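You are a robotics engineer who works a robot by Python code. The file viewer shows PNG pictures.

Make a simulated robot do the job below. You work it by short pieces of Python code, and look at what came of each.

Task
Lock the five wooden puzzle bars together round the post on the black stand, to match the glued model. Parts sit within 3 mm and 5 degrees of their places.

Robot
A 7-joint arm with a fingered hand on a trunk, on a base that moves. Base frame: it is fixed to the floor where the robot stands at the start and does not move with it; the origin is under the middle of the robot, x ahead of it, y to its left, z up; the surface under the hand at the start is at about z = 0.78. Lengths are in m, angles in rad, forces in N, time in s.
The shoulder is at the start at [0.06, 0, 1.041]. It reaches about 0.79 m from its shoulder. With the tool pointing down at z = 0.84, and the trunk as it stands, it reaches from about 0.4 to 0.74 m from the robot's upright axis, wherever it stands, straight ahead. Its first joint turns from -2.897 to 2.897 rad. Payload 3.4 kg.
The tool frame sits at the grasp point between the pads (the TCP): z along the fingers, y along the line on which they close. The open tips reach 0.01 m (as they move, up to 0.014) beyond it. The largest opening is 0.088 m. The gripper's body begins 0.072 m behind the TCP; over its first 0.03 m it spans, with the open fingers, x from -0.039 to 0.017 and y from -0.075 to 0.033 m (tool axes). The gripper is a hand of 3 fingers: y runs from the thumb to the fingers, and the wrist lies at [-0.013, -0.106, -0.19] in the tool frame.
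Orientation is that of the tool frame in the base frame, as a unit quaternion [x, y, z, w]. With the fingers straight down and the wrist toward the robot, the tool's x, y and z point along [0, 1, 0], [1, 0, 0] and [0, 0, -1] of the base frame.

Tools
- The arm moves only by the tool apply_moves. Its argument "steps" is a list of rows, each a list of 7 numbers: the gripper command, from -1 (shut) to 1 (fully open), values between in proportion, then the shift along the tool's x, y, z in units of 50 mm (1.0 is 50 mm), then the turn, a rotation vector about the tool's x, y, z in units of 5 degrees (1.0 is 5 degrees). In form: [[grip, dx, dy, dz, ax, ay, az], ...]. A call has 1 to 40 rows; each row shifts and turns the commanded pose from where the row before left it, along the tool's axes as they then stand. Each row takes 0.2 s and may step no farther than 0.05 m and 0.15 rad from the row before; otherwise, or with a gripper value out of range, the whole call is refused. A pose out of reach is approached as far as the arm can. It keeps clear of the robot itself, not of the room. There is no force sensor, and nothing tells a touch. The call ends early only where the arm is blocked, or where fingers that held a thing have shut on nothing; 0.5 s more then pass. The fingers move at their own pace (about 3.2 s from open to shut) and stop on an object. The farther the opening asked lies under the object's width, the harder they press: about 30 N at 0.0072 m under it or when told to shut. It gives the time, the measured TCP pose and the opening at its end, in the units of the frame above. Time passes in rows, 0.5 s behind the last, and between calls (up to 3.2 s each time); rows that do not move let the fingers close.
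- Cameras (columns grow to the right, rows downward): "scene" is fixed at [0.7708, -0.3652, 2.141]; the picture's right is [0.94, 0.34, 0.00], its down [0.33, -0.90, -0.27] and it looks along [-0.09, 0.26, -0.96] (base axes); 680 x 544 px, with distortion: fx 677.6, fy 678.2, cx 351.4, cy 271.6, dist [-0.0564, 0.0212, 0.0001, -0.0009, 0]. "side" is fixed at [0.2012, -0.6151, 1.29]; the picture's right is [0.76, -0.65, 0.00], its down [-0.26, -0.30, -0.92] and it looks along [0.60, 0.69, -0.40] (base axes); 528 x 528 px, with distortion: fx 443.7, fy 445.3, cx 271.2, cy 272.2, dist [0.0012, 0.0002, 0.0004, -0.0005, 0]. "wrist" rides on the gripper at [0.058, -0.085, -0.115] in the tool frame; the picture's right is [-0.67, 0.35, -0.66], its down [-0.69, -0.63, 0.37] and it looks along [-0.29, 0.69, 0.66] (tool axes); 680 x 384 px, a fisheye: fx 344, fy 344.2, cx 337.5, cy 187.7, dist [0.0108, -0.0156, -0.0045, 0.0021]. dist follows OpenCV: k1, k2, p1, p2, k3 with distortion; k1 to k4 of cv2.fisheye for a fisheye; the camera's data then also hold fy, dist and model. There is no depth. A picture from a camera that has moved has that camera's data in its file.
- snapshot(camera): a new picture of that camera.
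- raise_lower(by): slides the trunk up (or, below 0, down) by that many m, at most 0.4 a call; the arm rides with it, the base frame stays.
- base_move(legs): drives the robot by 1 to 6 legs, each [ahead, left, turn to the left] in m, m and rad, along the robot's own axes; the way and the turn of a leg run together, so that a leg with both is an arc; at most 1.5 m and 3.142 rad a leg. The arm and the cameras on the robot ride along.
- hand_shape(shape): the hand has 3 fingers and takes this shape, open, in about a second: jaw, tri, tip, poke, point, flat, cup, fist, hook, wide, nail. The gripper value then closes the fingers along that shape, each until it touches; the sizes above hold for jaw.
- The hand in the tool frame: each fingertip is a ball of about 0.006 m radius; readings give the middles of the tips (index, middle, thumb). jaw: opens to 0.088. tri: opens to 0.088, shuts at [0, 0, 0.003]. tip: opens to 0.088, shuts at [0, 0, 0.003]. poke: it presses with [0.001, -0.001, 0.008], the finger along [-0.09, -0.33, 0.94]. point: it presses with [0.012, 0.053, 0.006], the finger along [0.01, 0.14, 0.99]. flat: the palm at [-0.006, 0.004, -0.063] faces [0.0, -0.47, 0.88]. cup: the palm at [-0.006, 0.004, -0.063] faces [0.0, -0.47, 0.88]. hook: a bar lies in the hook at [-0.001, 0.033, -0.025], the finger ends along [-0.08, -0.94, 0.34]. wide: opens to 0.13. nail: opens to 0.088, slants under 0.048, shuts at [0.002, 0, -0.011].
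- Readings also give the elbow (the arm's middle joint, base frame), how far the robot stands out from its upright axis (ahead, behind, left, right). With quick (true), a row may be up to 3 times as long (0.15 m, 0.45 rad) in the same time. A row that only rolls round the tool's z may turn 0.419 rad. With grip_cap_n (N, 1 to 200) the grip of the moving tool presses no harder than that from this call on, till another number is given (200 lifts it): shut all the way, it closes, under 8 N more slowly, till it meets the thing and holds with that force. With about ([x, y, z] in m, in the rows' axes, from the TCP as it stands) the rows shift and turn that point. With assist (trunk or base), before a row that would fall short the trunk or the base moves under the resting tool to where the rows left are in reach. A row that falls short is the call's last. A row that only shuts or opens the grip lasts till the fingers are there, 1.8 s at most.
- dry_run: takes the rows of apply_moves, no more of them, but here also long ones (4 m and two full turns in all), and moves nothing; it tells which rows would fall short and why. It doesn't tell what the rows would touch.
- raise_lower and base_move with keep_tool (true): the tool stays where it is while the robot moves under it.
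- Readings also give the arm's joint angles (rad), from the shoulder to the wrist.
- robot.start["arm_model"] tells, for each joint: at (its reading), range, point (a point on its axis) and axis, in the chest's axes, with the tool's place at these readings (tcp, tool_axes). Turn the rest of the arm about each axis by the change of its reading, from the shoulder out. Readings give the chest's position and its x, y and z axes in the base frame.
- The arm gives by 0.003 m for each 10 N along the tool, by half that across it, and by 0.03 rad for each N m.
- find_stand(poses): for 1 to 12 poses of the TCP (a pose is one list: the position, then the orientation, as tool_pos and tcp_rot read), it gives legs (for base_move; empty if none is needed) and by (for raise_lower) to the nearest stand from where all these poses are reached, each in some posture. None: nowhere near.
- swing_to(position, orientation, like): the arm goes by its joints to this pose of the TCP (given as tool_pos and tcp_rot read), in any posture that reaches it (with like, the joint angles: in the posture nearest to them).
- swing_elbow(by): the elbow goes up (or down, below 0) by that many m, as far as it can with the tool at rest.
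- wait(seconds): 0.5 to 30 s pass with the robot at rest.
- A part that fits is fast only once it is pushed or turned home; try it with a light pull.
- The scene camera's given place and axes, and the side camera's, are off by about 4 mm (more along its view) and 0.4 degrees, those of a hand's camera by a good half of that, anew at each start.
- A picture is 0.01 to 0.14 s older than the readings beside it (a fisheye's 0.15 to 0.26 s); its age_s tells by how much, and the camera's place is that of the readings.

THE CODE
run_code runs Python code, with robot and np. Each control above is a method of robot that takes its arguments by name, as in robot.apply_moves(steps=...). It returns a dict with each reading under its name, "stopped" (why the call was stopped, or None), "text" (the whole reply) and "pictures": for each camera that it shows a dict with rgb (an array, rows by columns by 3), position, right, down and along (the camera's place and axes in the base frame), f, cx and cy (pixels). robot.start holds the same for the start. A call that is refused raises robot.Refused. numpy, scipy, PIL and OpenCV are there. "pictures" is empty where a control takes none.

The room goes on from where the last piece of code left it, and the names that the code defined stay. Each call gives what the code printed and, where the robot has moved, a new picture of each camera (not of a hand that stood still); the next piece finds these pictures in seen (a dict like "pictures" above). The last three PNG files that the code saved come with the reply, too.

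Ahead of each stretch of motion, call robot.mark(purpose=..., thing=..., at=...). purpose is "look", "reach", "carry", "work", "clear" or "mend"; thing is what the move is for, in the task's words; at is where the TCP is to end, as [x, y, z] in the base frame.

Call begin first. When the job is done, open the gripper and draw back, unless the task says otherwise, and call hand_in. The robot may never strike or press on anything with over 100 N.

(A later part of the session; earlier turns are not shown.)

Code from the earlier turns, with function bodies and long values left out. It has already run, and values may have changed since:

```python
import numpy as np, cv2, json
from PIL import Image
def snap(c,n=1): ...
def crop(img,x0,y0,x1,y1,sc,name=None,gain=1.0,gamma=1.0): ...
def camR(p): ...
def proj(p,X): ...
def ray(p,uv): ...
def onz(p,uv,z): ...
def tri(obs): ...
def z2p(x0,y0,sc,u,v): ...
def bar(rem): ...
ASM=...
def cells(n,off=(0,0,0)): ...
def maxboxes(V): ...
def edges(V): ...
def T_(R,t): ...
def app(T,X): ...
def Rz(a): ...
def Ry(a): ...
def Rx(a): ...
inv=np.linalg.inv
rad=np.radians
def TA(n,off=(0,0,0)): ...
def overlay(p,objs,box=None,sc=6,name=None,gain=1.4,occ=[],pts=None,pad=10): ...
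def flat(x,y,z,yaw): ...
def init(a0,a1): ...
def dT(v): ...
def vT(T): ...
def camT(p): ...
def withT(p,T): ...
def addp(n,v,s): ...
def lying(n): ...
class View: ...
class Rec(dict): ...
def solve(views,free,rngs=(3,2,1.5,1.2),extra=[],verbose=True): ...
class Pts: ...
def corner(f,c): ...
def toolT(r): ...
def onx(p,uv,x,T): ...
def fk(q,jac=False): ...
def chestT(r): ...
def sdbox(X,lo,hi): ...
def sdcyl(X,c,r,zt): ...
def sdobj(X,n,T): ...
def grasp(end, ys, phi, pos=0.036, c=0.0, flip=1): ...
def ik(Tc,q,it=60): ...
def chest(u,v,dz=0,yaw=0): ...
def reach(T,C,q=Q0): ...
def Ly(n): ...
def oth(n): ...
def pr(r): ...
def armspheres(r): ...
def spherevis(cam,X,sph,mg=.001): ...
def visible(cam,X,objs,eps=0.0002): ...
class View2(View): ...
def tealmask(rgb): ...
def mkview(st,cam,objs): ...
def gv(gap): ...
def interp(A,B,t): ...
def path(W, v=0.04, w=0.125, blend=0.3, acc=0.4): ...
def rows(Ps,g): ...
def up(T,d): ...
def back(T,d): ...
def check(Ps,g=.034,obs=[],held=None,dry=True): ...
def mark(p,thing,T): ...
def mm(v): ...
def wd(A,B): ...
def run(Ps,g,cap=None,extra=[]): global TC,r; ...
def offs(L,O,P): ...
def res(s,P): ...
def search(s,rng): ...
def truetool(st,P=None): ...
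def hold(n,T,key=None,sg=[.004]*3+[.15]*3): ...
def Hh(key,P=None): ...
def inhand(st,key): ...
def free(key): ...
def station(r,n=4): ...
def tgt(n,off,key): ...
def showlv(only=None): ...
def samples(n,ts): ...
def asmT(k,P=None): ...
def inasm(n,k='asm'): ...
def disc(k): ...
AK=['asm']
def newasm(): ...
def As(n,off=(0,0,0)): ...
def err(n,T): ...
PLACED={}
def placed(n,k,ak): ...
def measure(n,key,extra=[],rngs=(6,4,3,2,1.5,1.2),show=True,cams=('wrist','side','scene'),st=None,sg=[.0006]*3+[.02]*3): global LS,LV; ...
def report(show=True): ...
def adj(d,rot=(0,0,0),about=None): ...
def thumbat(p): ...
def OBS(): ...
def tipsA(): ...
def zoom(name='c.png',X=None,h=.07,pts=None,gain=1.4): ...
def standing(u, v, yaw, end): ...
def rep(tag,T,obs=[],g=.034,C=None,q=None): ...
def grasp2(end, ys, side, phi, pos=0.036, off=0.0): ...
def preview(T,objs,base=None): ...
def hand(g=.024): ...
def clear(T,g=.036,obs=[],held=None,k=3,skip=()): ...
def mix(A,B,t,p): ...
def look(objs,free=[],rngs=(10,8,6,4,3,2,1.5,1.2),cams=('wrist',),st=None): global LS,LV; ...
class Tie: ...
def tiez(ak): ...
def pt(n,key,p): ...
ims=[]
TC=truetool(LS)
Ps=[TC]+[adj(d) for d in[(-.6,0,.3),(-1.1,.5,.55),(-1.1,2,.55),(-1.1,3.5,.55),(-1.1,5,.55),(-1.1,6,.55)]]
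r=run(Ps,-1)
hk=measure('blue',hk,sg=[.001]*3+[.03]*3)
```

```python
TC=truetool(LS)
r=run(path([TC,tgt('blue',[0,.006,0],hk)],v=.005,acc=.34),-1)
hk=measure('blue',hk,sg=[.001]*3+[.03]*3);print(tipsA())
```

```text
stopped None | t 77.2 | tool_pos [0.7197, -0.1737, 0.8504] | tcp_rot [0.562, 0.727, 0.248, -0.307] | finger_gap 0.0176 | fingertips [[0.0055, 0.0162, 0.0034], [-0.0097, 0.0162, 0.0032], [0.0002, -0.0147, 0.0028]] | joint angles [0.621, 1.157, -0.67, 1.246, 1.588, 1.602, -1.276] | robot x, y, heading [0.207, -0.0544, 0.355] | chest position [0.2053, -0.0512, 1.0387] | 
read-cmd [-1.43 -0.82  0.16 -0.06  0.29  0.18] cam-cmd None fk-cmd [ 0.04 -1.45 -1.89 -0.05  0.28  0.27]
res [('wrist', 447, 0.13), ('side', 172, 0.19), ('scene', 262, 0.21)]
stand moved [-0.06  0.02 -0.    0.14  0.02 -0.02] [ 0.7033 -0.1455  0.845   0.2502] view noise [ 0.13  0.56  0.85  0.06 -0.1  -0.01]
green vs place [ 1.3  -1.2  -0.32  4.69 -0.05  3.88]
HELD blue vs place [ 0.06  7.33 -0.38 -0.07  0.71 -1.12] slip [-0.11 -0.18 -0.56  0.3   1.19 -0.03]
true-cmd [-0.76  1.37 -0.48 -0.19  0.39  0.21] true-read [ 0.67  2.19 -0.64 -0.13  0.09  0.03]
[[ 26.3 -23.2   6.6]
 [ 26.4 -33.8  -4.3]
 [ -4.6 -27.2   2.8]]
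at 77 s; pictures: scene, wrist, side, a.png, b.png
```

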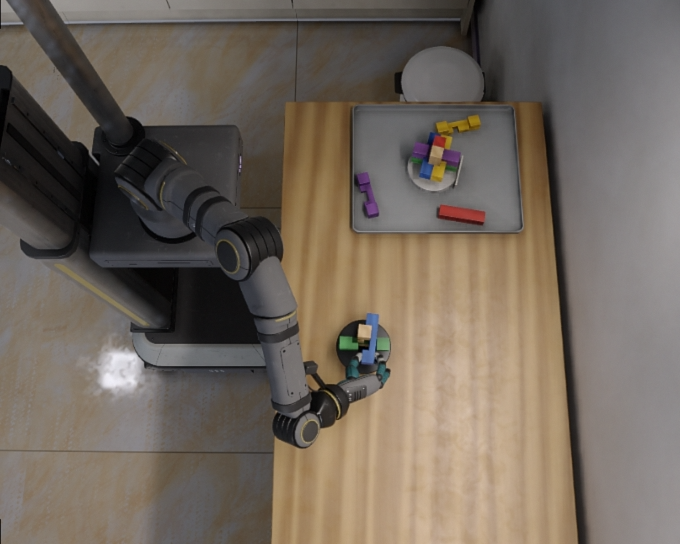

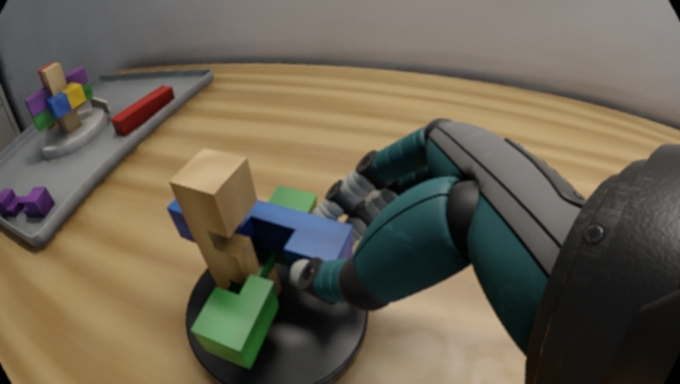

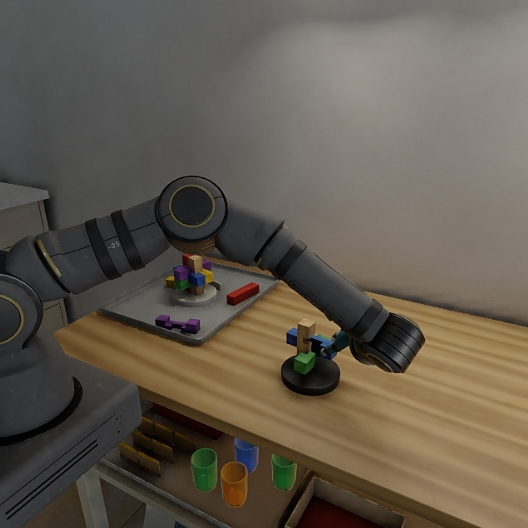

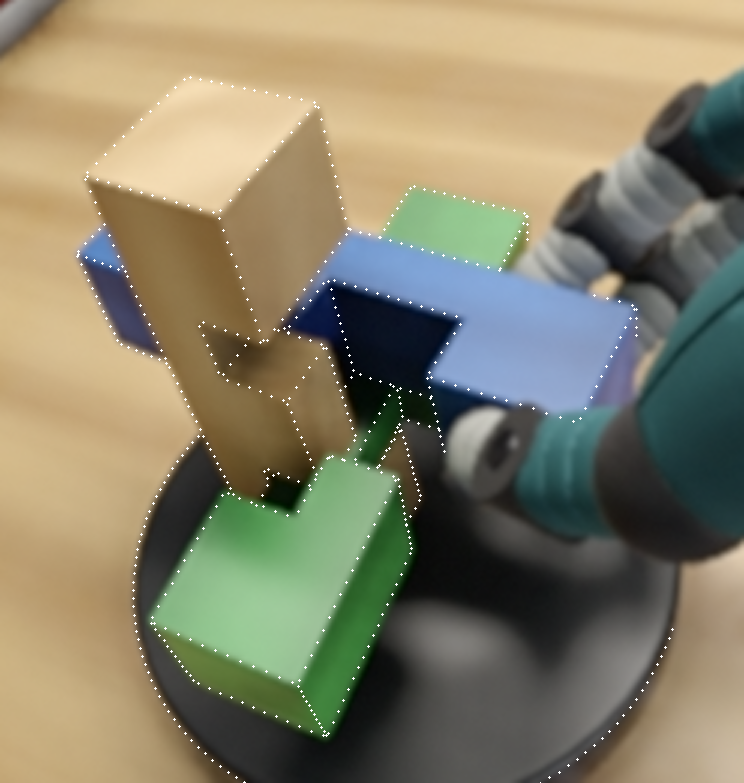

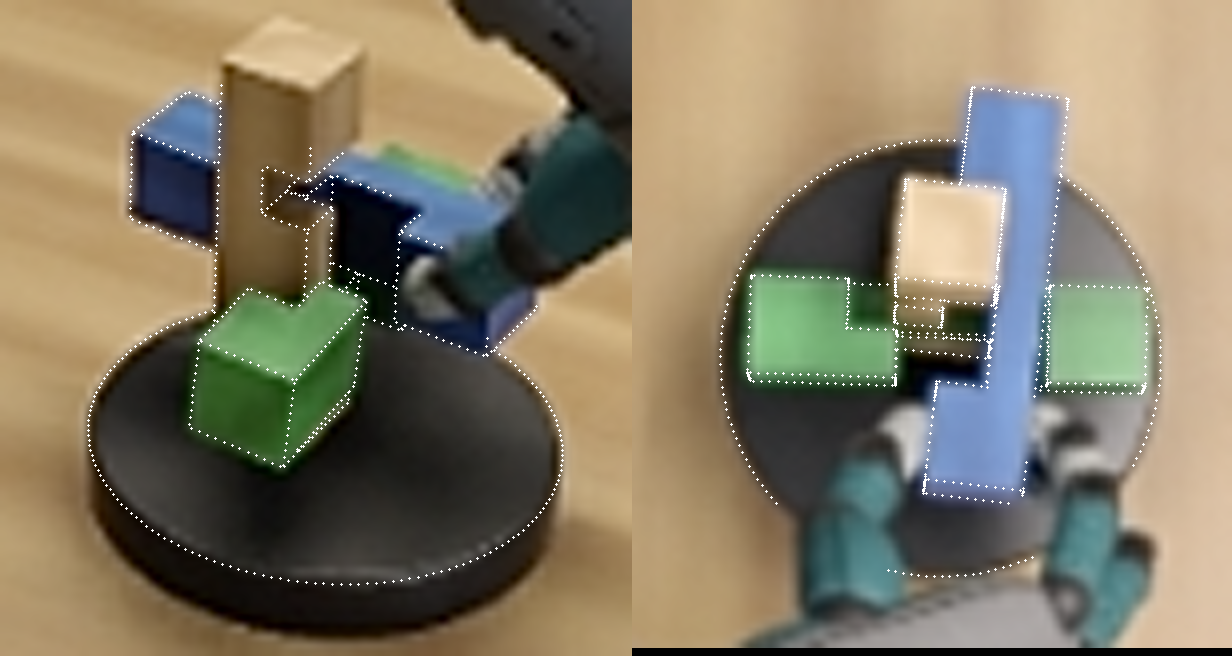

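```python
TC=truetool(LS)
r=run(path([TC,tgt('blue',[-.0001,.0182,-.0003],hk)],v=.003,acc=.5),-1)
hk=measure('blue',hk,sg=[.001]*3+[.03]*3);print(tipsA())
```

```text
stopped None | t 78.7 | tool_pos [0.7186, -0.1627, 0.8491] | tcp_rot [0.552, 0.733, 0.252, -0.307] | finger_gap 0.0178 | fingertips [[0.0055, 0.0162, 0.0034], [-0.0097, 0.0162, 0.0032], [-0.0009, -0.0151, 0.0031]] | joint angles [0.592, 1.154, -0.684, 1.278, 1.607, 1.618, -1.3] | robot x, y, heading [0.207, -0.0544, 0.355] | chest position [0.2053, -0.0512, 1.0387] | 
read-cmd [ 0.43 -1.81 -0.68  0.41 -0.17 -0.07] cam-cmd None fk-cmd [ 0.84 -3.56 -1.67  0.51  0.06 -0.07]
res [('wrist', 416, 0.13), ('side', 169, 0.2), ('scene', 239, 0.22)]
stand moved [-0.08 -0.19 -0.01 -0.3   0.01 -0.01] [ 0.7032 -0.1457  0.845   0.245 ] view noise [ 0.83 -0.79  0.51  0.04 -0.03 -0.04]
green vs place [ 1.4  -1.05 -0.45  4.58  0.07  4.04]
HELD blue vs place [ 0.24 17.64 -0.15 -1.24 -0.42  0.24] slip [-0.41  0.5   0.32 -0.38  0.01  1.59]
true-cmd [ 0.67 -0.26  0.43  0.33  0.06 -0.05] true-read [ 0.24  1.55  1.11 -0.08  0.22  0.02]
[[ 27.4 -12.2   7.3]
 [ 27.9 -22.7  -3.6]
 [ -3.7 -17.5   2. ]]
at 79 s; pictures: scene, wrist, side, a.png, b.png
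```

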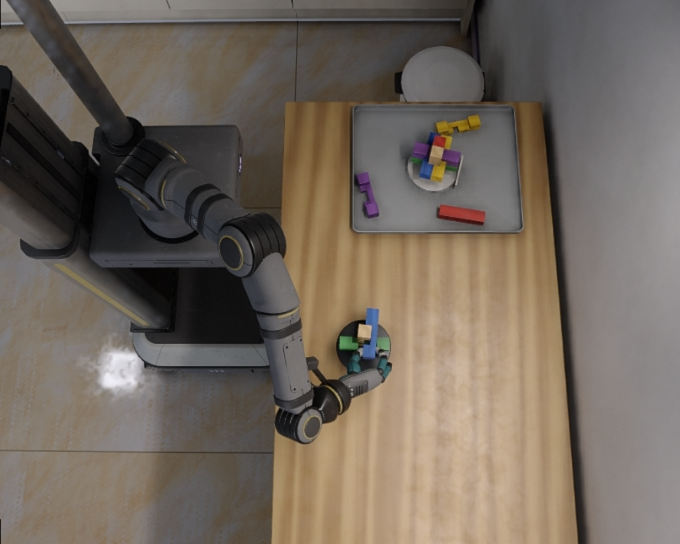

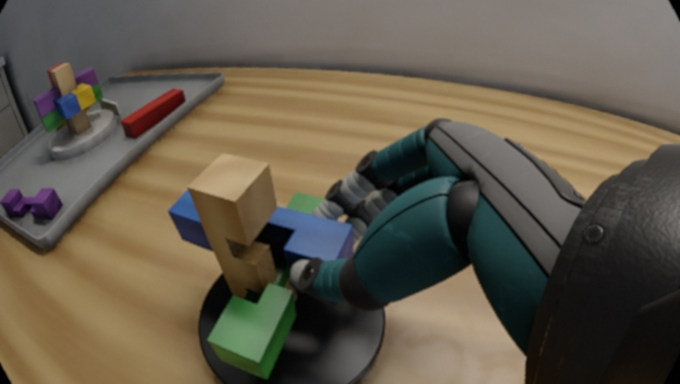

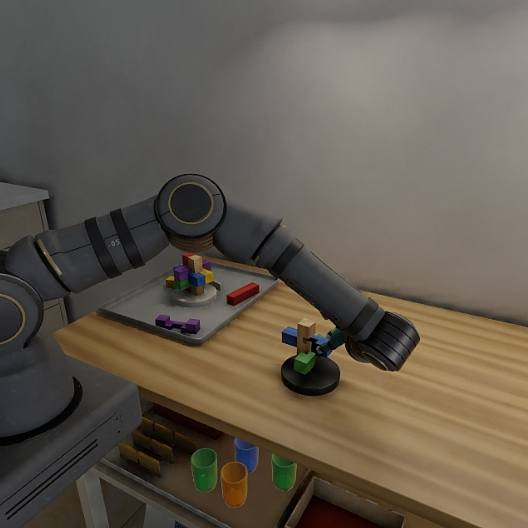

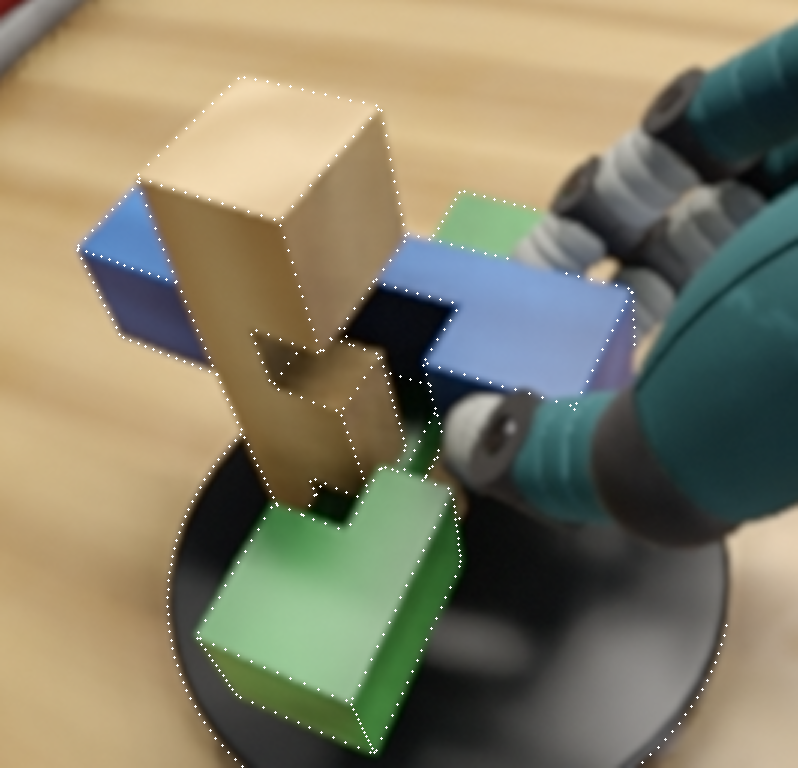

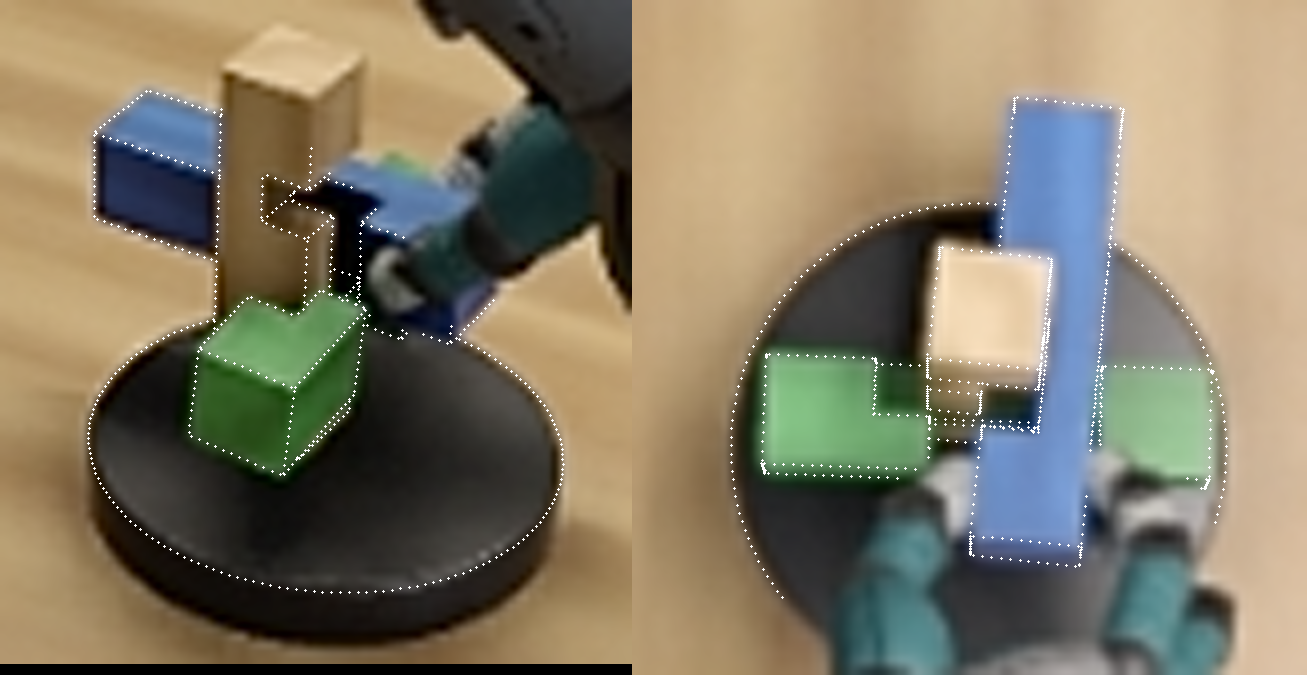

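```python
TC=truetool(LS)
PLACED['blue']=hold('blue',inv(asmT(AK[-1]))@TC@Hh(hk))
mark('clear','blue puzzle bar',back(TC,.012))
r=run([TC,TC],gv(.028))
measure(None,None,sg=[.002]*3+[.08]*3);print(tipsA())
```

```text
stopped None | t 79.9 | tool_pos [0.7184, -0.163, 0.8487] | tcp_rot [0.551, 0.733, 0.252, -0.309] | finger_gap 0.0256 | fingertips [[0.0047, 0.0205, 0.0031], [-0.0104, 0.0202, 0.0027], [-0.0014, -0.0205, 0.0033]] | joint angles [0.593, 1.155, -0.682, 1.274, 1.607, 1.618, -1.3] | robot x, y, heading [0.207, -0.0544, 0.355] | chest position [0.2052, -0.0512, 1.0387] | 
read-cmd [-0.44 -1.85 -1.51  0.24 -0.08  0.12] cam-cmd None fk-cmd [ 0.83 -3.   -1.84  0.2  -0.13  0.09]
res [('wrist', 414, 0.12), ('side', 160, 0.17), ('scene', 223, 0.23)]
stand moved [ 0.02  0.21 -0.   -0.01  0.02 -0.02] [ 0.7032 -0.1455  0.845   0.2449] view noise [ 1.11 -0.42  0.69  0.01 -0.09  0.05]
green vs place [ 1.23 -0.04 -0.4   0.24  0.13  3.3 ]
blue vs place [ 1.43 18.19 -1.23 -1.81  3.68  0.34]
true-cmd [ 0.11  0.12 -0.28 -0.04  0.03 -0.04] true-read [ 0.54  1.97  1.23 -0.28  0.12 -0.16]
[[ 31.8 -13.    6.7]
 [ 32.  -23.6  -4. ]
 [ -9.  -17.9   1.1]]
at 80 s; pictures: scene, wrist, side, a.png, b.png
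```

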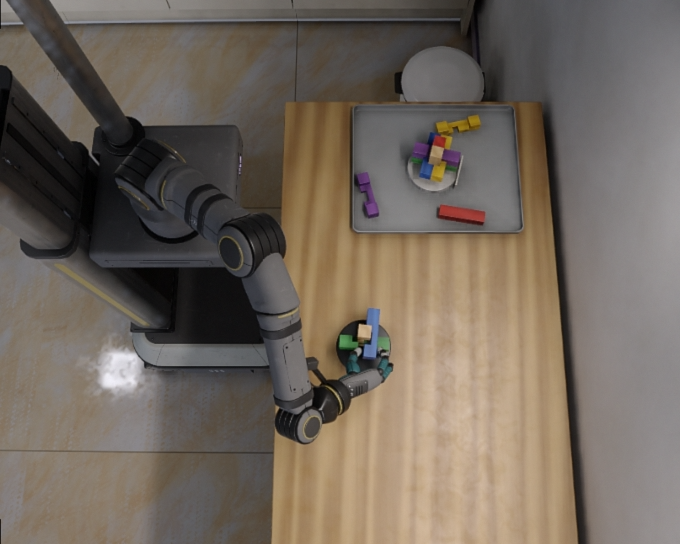

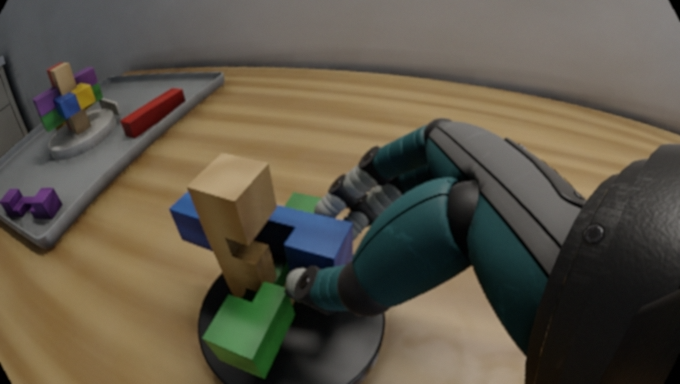

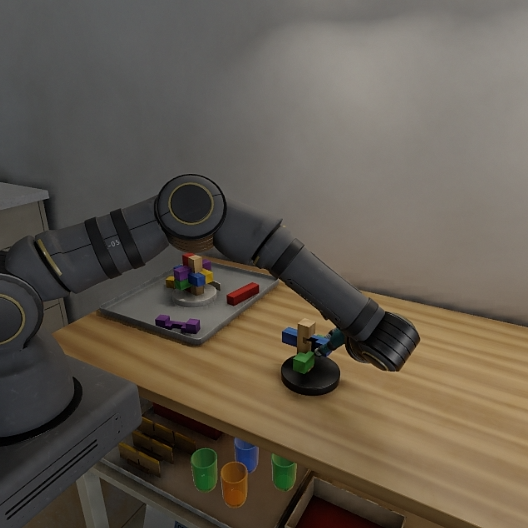

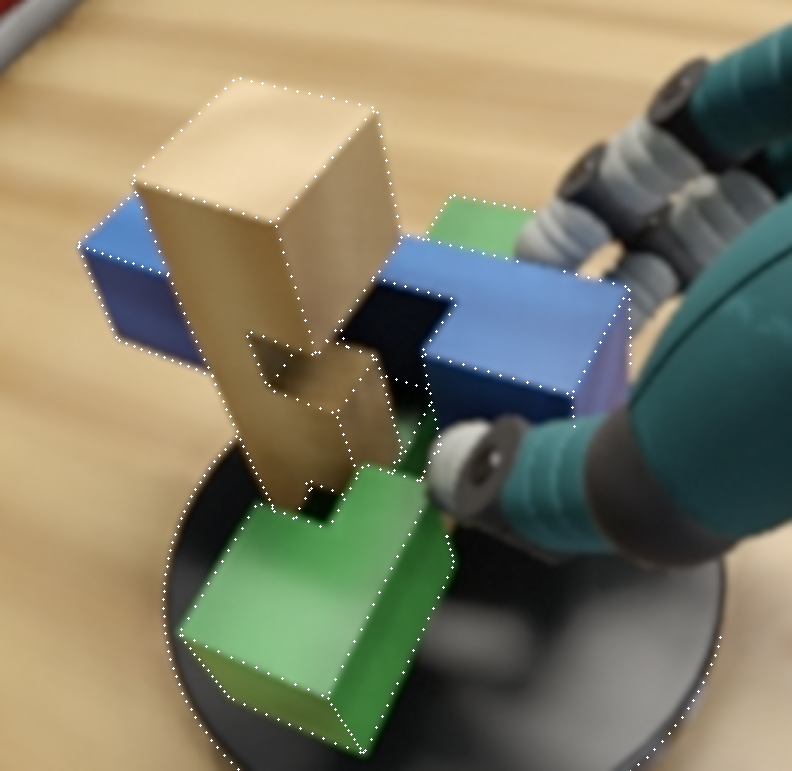

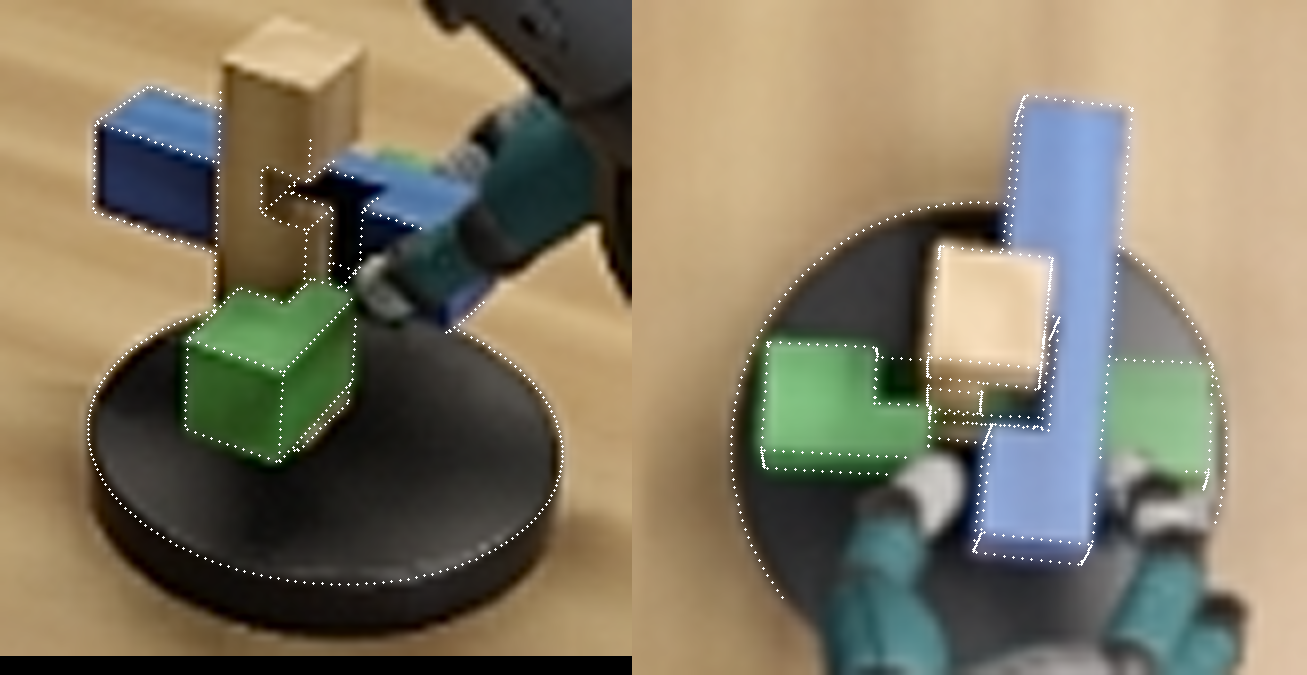

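```python
solve(LV,LS['free'],rngs=(3,2,1.5,1.2,1.2),verbose=list(PLACED.values()));report(False)
LV[0].show('a.png',box=(160,140,400,384),sc=5,gain=1.6)
crop(LS['wrist']['rgb'],160,140,400,384,5,'b.png',1.8,.7)
zoom()
```

```text
res [('wrist', 413, 0.13), ('side', 160, 0.17), ('scene', 223, 0.23)]
h40 [-0.0001  0.001  -0.     -0.0756  0.0032 -0.0131] +- [0.0001 0.0001 0.0002 0.0045 0.0035 0.0049]
h41 [ 0.0006  0.0011 -0.0012  0.0714 -0.0028  0.0095] +- [0.0002 0.0003 0.0002 0.0056 0.0051 0.0034]
green vs place [ 1.23 -0.04 -0.4   0.24  0.13  3.3 ]
blue vs place [ 1.45 18.2  -1.25 -1.79  3.67  0.35]
true-cmd [ 0.11  0.12 -0.28 -0.04  0.03 -0.04] true-read [ 0.55  1.97  1.23 -0.28  0.12 -0.16]
at 80 s; pictures: a.png, b.png, c.png
```

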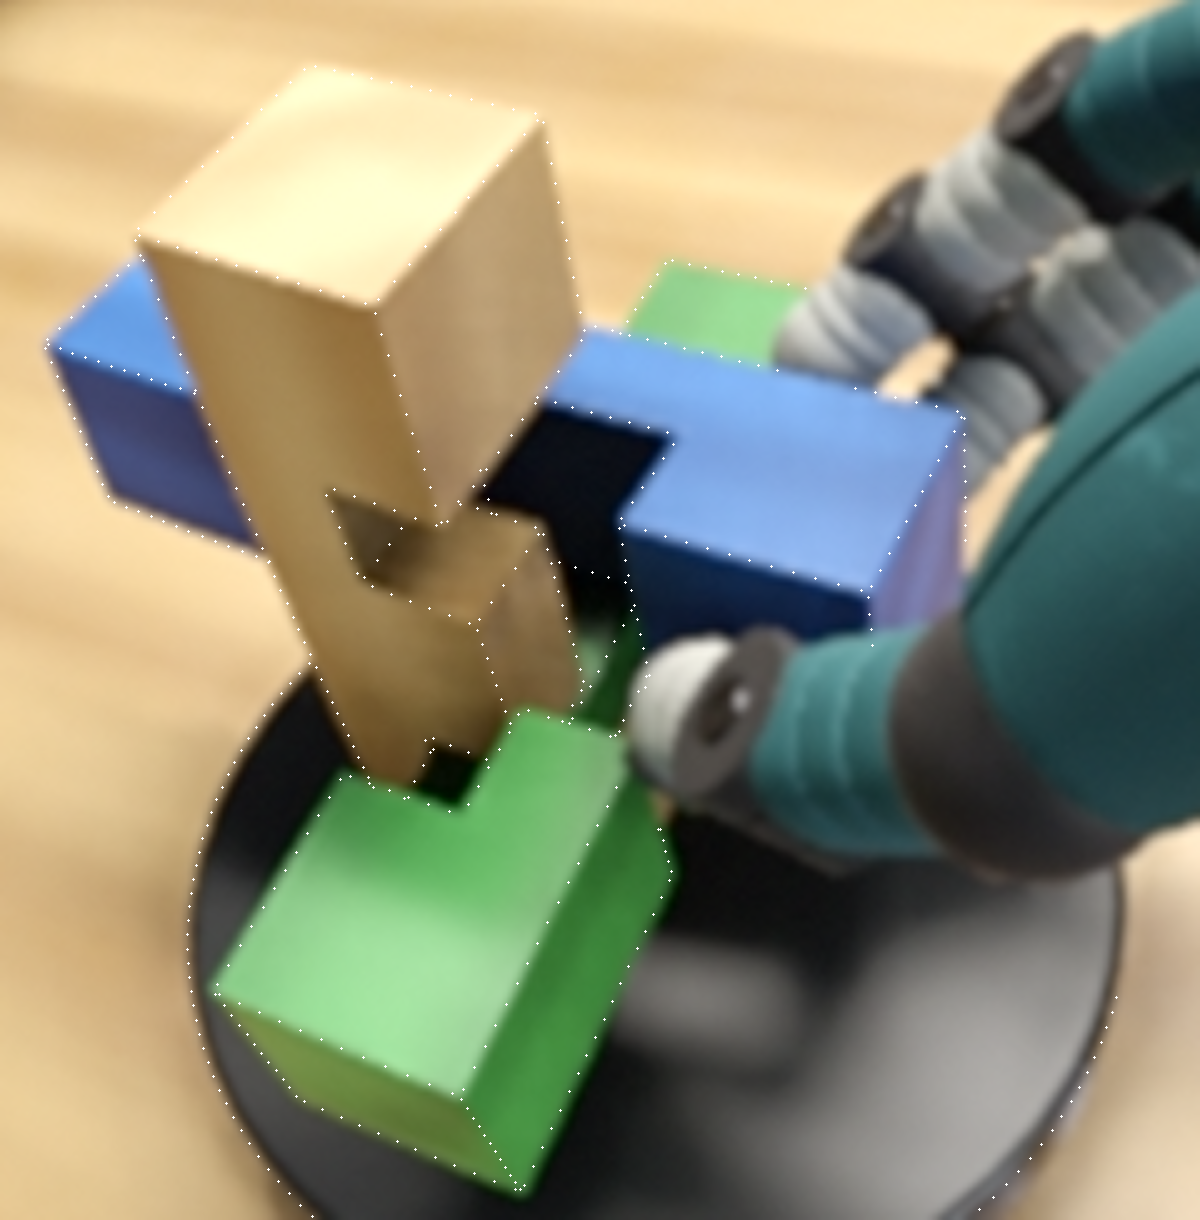

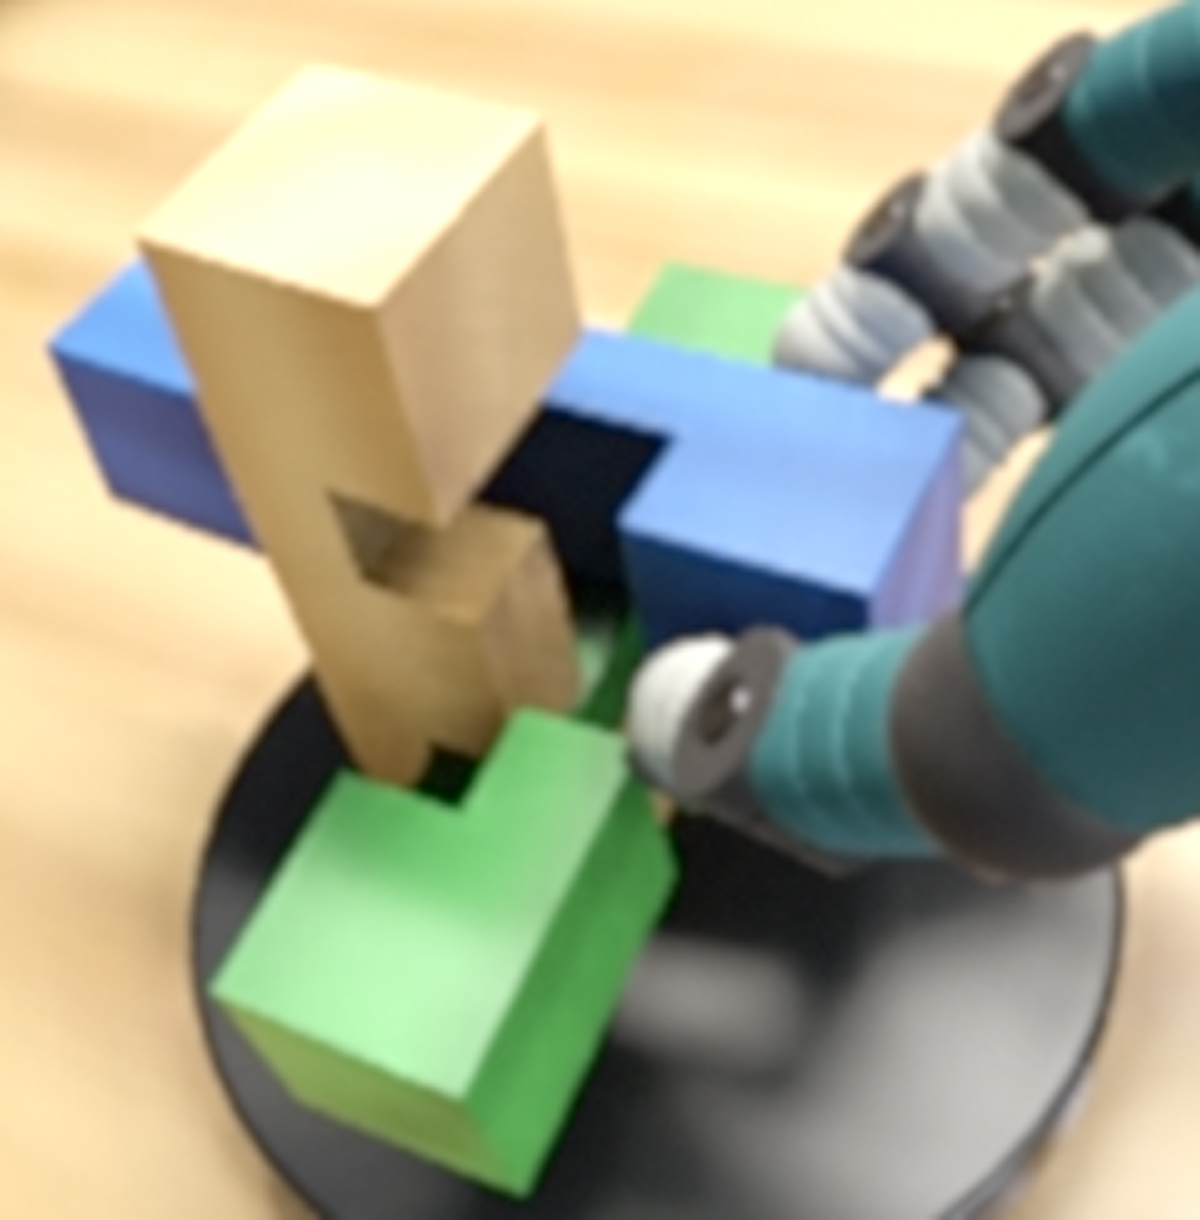

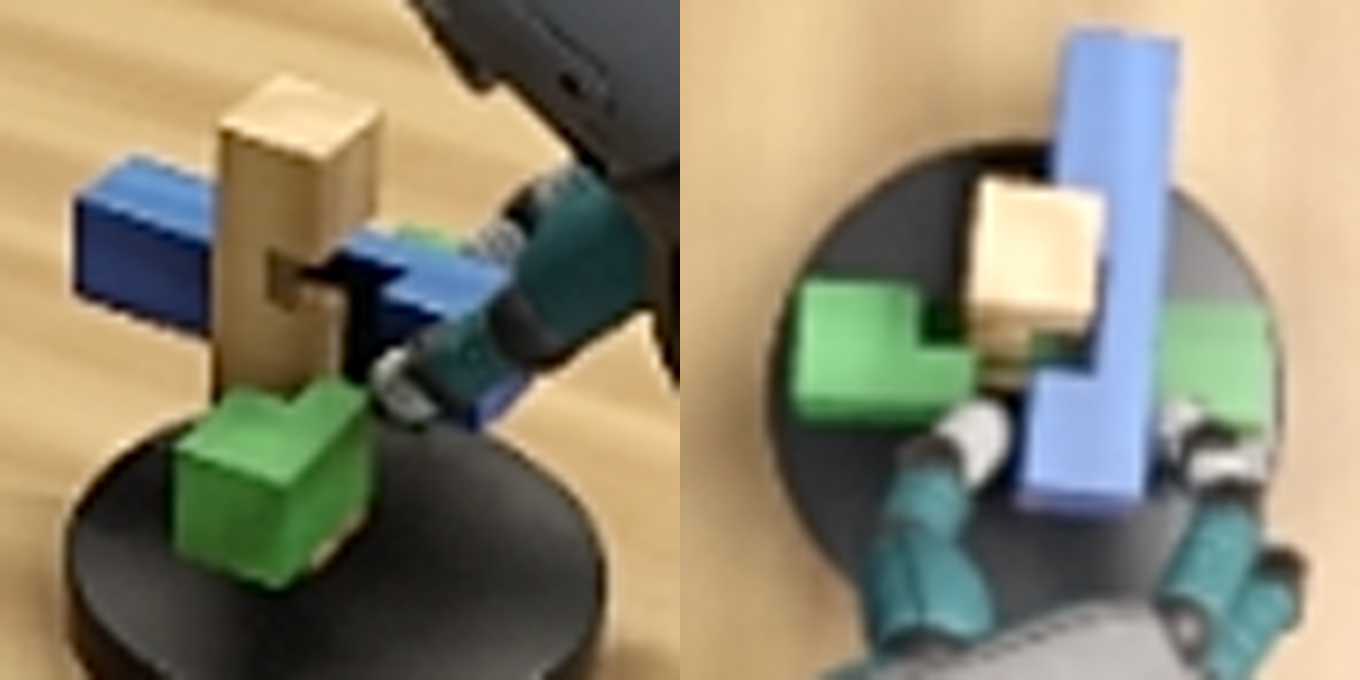

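```python
TC=truetool(LS)
Rp=Rz(rad(45))@ASM['blue'][0]@grasp2(-1,-1,-1,15)[:3,:3];TH=np.array([.005,.031,.003])
def tipat(p): return asmT(AK[-1])@T_(Rp,np.array(p)/1000-Rp@TH)
W=[TC,adj([1.5,-22,22]),tipat([70,-14,18]),tipat([61,-1,-12])]
Ps=path(W,v=[.012,.02,.012],blend=.35)
gs=[gv(.031)]*3+[gv(.05)]
check(Ps,.031,OBS(),dry=False);check(Ps,.05,OBS(),dry=False);print(clear(tipat([55,-3,-12]),.05,OBS()))
txt=robot.dry_run(steps=rows(Ps,gs))['text'];print(txt)
if 'every row' in txt and min(clear(T,.05,OBS(),k=1)[0][0] for T in Ps[2:])>=4:
    mark('mend','green puzzle bar',tipat([54,-3,-12]))
    r=run(Ps,gs);measure(None,None,sg=[.001]*3+[.04]*3);print(tipsA())
```

```text
14 rows; clearance -1gr 0bl 2bl 8bl 11bl 10bl 12bl 13bl 15bl 17bl 19bl 11gr 2gr -1gr -2gr
14 rows; clearance -1gr 4gr 11bl 15bl 16bl 14bl 15bl 17bl 19bl 22bl 21gr 15gr 8gr 6gr 5gr
[(-1, 'green'), (14, 'blue'), (28, 'stand')]
every row is in reach
fingertips at the last pose, as now bent (base frame): [[0.757, -0.143, 0.833], [0.769, -0.15, 0.829], [0.741, -0.181, 0.831]]
stopped None | t 83.1 | tool_pos [0.7517, -0.1632, 0.8358] | tcp_rot [0.265, 0.956, 0.039, -0.124] | finger_gap 0.0513 | fingertips [[0.0047, 0.0307, 0.0032], [-0.0099, 0.0309, 0.0029], [0.0003, -0.0322, 0.0041]] | joint angles [0.518, 1.297, -0.805, 0.829, 1.401, 1.648, -1.775] | robot x, y, heading [0.207, -0.0544, 0.355] | chest position [0.2061, -0.0498, 1.0401] | 
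read-cmd [ 0.17 -2.09  1.18  0.37 -0.32 -0.08] cam-cmd None fk-cmd [ 1.13 -1.6  -0.33  0.28 -0.32  0.03]
res [('wrist', 486, 0.18), ('side', 230, 0.2), ('scene', 183, 0.24)]
stand moved [ 0.03 -0.02 -0.    0.08  0.03 -0.02] [ 0.7033 -0.1455  0.845   0.2463] view noise [-0.84  0.22 -3.08  0.07 -0.02  0.03]
green vs place [ 1.04 -0.17 -0.41  0.16  0.05  2.69]
blue vs place [ 1.27 18.36 -1.35 -2.09  4.03 -0.07]
true-cmd [ 0.68 -1.41  2.83  0.17 -0.41 -0.11] true-read [ 0.51  0.68  1.66 -0.2  -0.09 -0.03]
[[ 61.3  -3.   -9.3]
 [ 71.5 -12.9 -12.7]
 [ 19.5 -50.2 -11.6]]
at 83 s; pictures: scene, wrist, side, a.png, b.png
```

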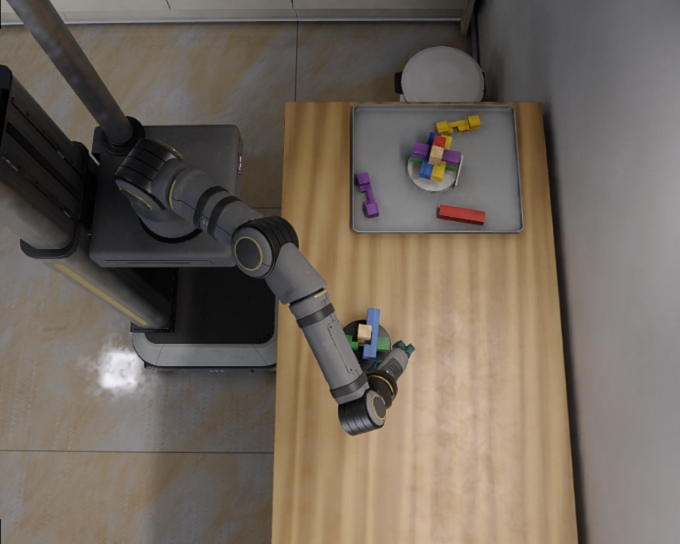

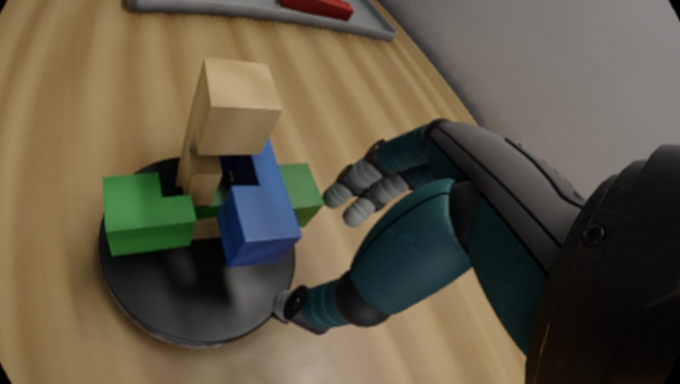

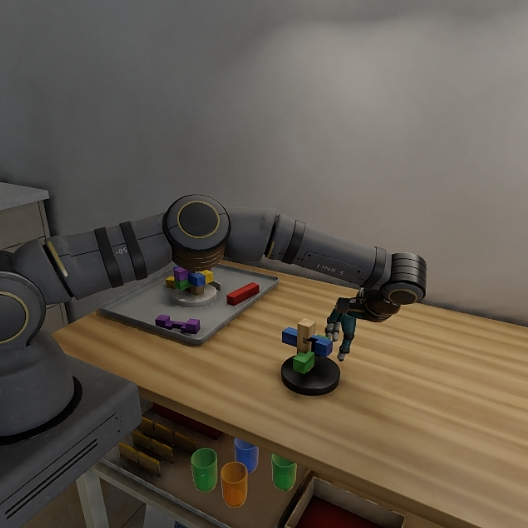

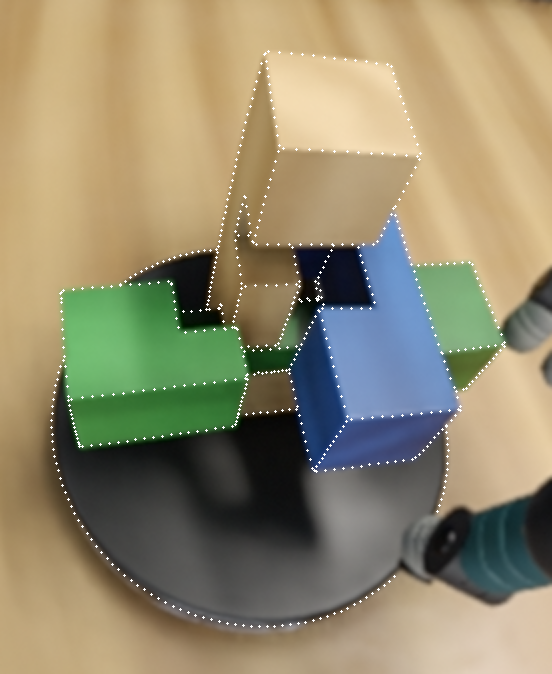

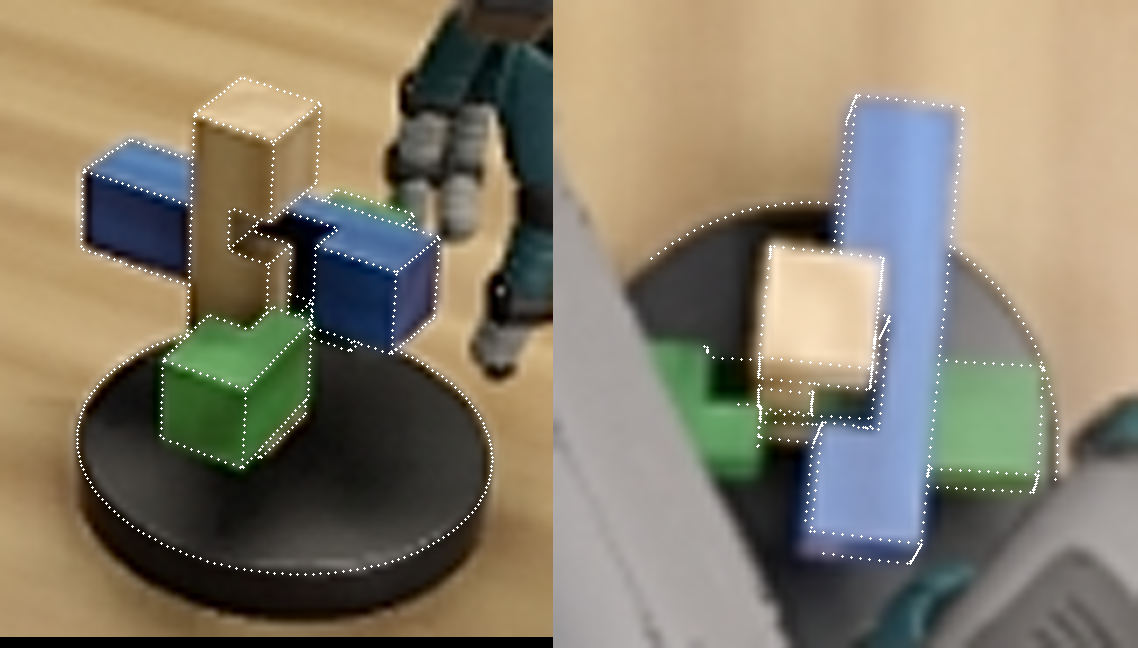

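```python
TC=truetool(LS)
mark('work','green puzzle bar',adj([-8,-1.5,-2.5]))
r=run([TC]+[adj(d) for d in[(-2,.6,-1.5),(-4,.8,-2.5),(-5.4,.3,-2.5),(-6.3,-.4,-2.5)]],gv(.05))
measure(None,None,sg=[.001]*3+[.04]*3);print(tipsA())
```

```text
stopped None | t 84.2 | tool_pos [0.7466, -0.1653, 0.8332] | tcp_rot [0.265, 0.956, 0.039, -0.124] | finger_gap 0.0513 | fingertips [[0.0047, 0.0307, 0.0032], [-0.0099, 0.0309, 0.0029], [0.0003, -0.0322, 0.0041]] | joint angles [0.51, 1.286, -0.805, 0.873, 1.396, 1.642, -1.805] | robot x, y, heading [0.207, -0.0544, 0.355] | chest position [0.2061, -0.0499, 1.0401] | 
read-cmd [ 0.4  -0.86 -1.75  0.2   0.09  0.03] cam-cmd None fk-cmd [ 0.97 -0.65 -4.27  0.11  0.06  0.08]
res [('wrist', 511, 0.2), ('side', 225, 0.2), ('scene', 193, 0.23)]
stand moved [ 0.01 -0.03 -0.    0.02  0.02 -0.03] [ 0.7033 -0.1455  0.845   0.2467] view noise [0.69 1.64 0.16 0.1  0.03 0.06]
green vs place [ 0.96 -0.31 -0.24  0.21  0.26  2.65]
blue vs place [ 1.35 18.41 -1.35 -2.02  3.98 -0.08]
true-cmd [-0.03  1.52 -2.48 -0.03 -0.   -0.09] true-read [-0.44  2.38 -0.72 -0.23 -0.09 -0.12]
[[ 55.4  -1.9 -14.3]
 [ 65.5 -11.9 -17.7]
 [ 13.5 -49.  -16.6]]
at 84 s; pictures: scene, wrist, side, a.png, b.png
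```

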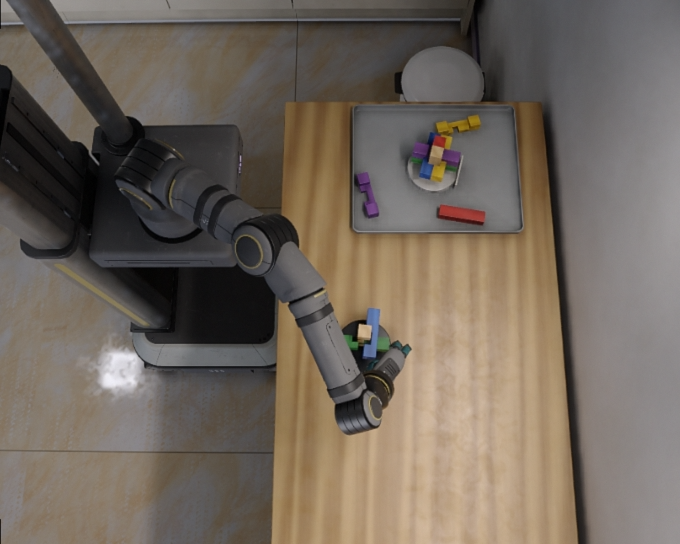

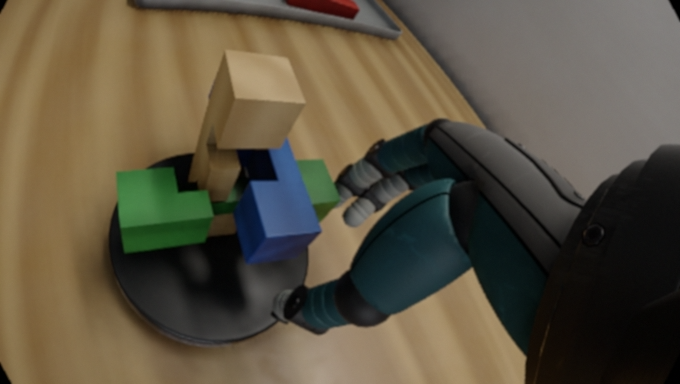

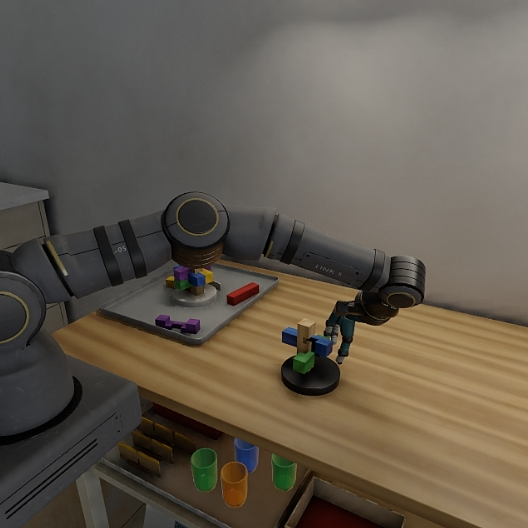

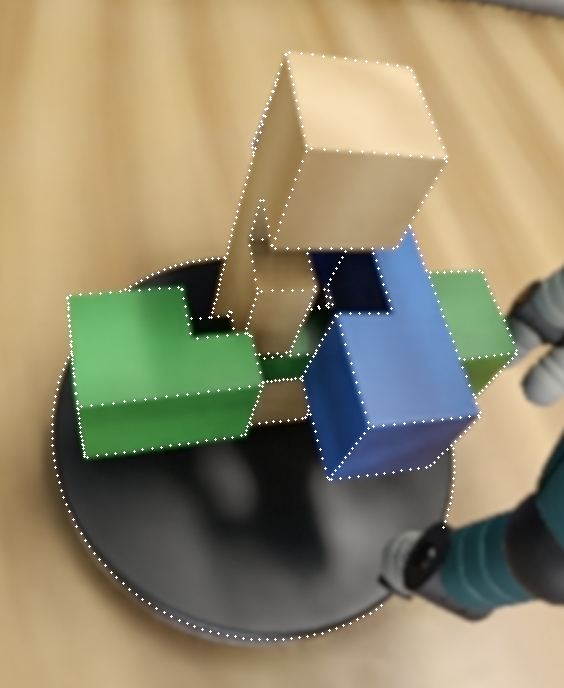

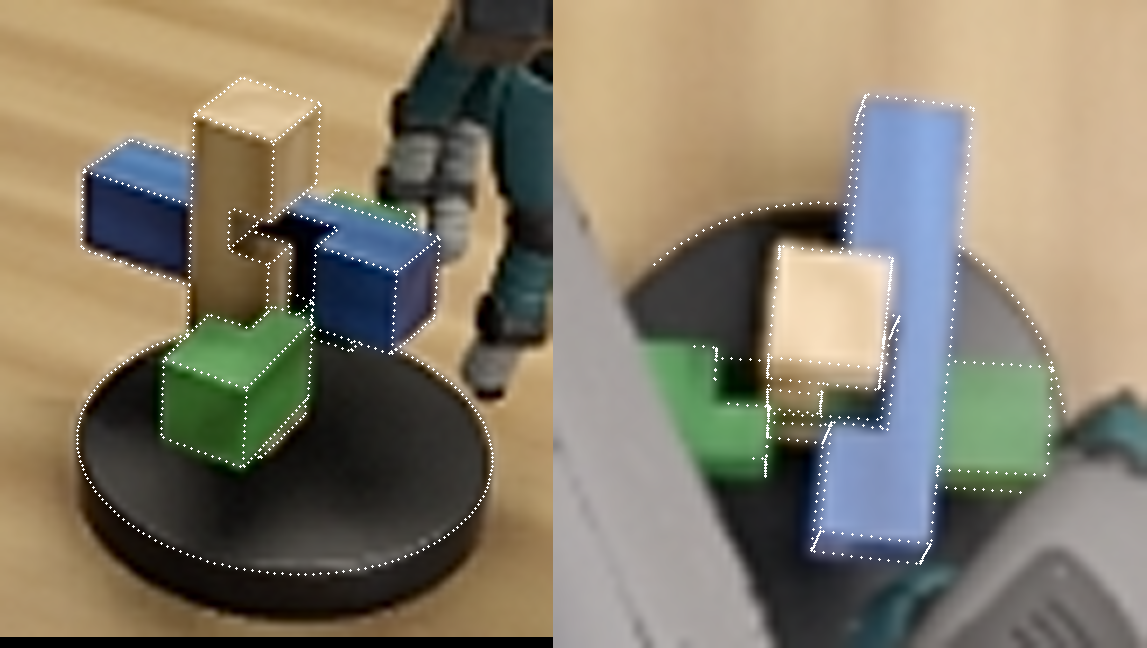

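```python
TC=truetool(LS)
r=run([TC]+[adj(d) for d in[(-.8,-.5,0),(-1.4,-1.1,0),(-2,-1.8,0)]],gv(.05))
measure(None,None,sg=[.001]*3+[.04]*3);print(tipsA())
```

```text
stopped None | t 85.2 | tool_pos [0.7441, -0.1667, 0.8328] | tcp_rot [0.265, 0.956, 0.039, -0.124] | finger_gap 0.0513 | fingertips [[0.0047, 0.0307, 0.0032], [-0.0099, 0.0309, 0.0029], [0.0003, -0.0322, 0.0041]] | joint angles [0.511, 1.283, -0.805, 0.88, 1.393, 1.644, -1.812] | robot x, y, heading [0.207, -0.0544, 0.355] | chest position [0.2061, -0.0499, 1.0401] | 
read-cmd [-0.56 -1.54  0.32  0.23  0.09  0.12] cam-cmd None fk-cmd [ 0.8  -1.34 -1.7   0.15  0.07  0.26]
res [('wrist', 492, 0.19), ('side', 232, 0.21), ('scene', 200, 0.24)]
stand moved [-0.19 -0.12  0.01 -0.06  0.03 -0.01] [ 0.7031 -0.1456  0.845   0.2456] view noise [ 0.25  0.94  1.05  0.06 -0.07  0.1 ]
green vs place [-0.68  0.32 -0.17  0.14  0.27  0.18]
blue vs place [ 0.34 17.89 -1.4   0.09  2.03 -1.52]
true-cmd [-1.06  0.1  -0.66 -0.01  0.07  0.05] true-read [-0.5   1.64 -0.98 -0.24 -0.02 -0.07]
[[ 52.6  -3.2 -14.9]
 [ 62.7 -13.2 -18.4]
 [ 10.8 -50.4 -17.2]]
at 85 s; pictures: scene, wrist, side, a.png, b.png
```

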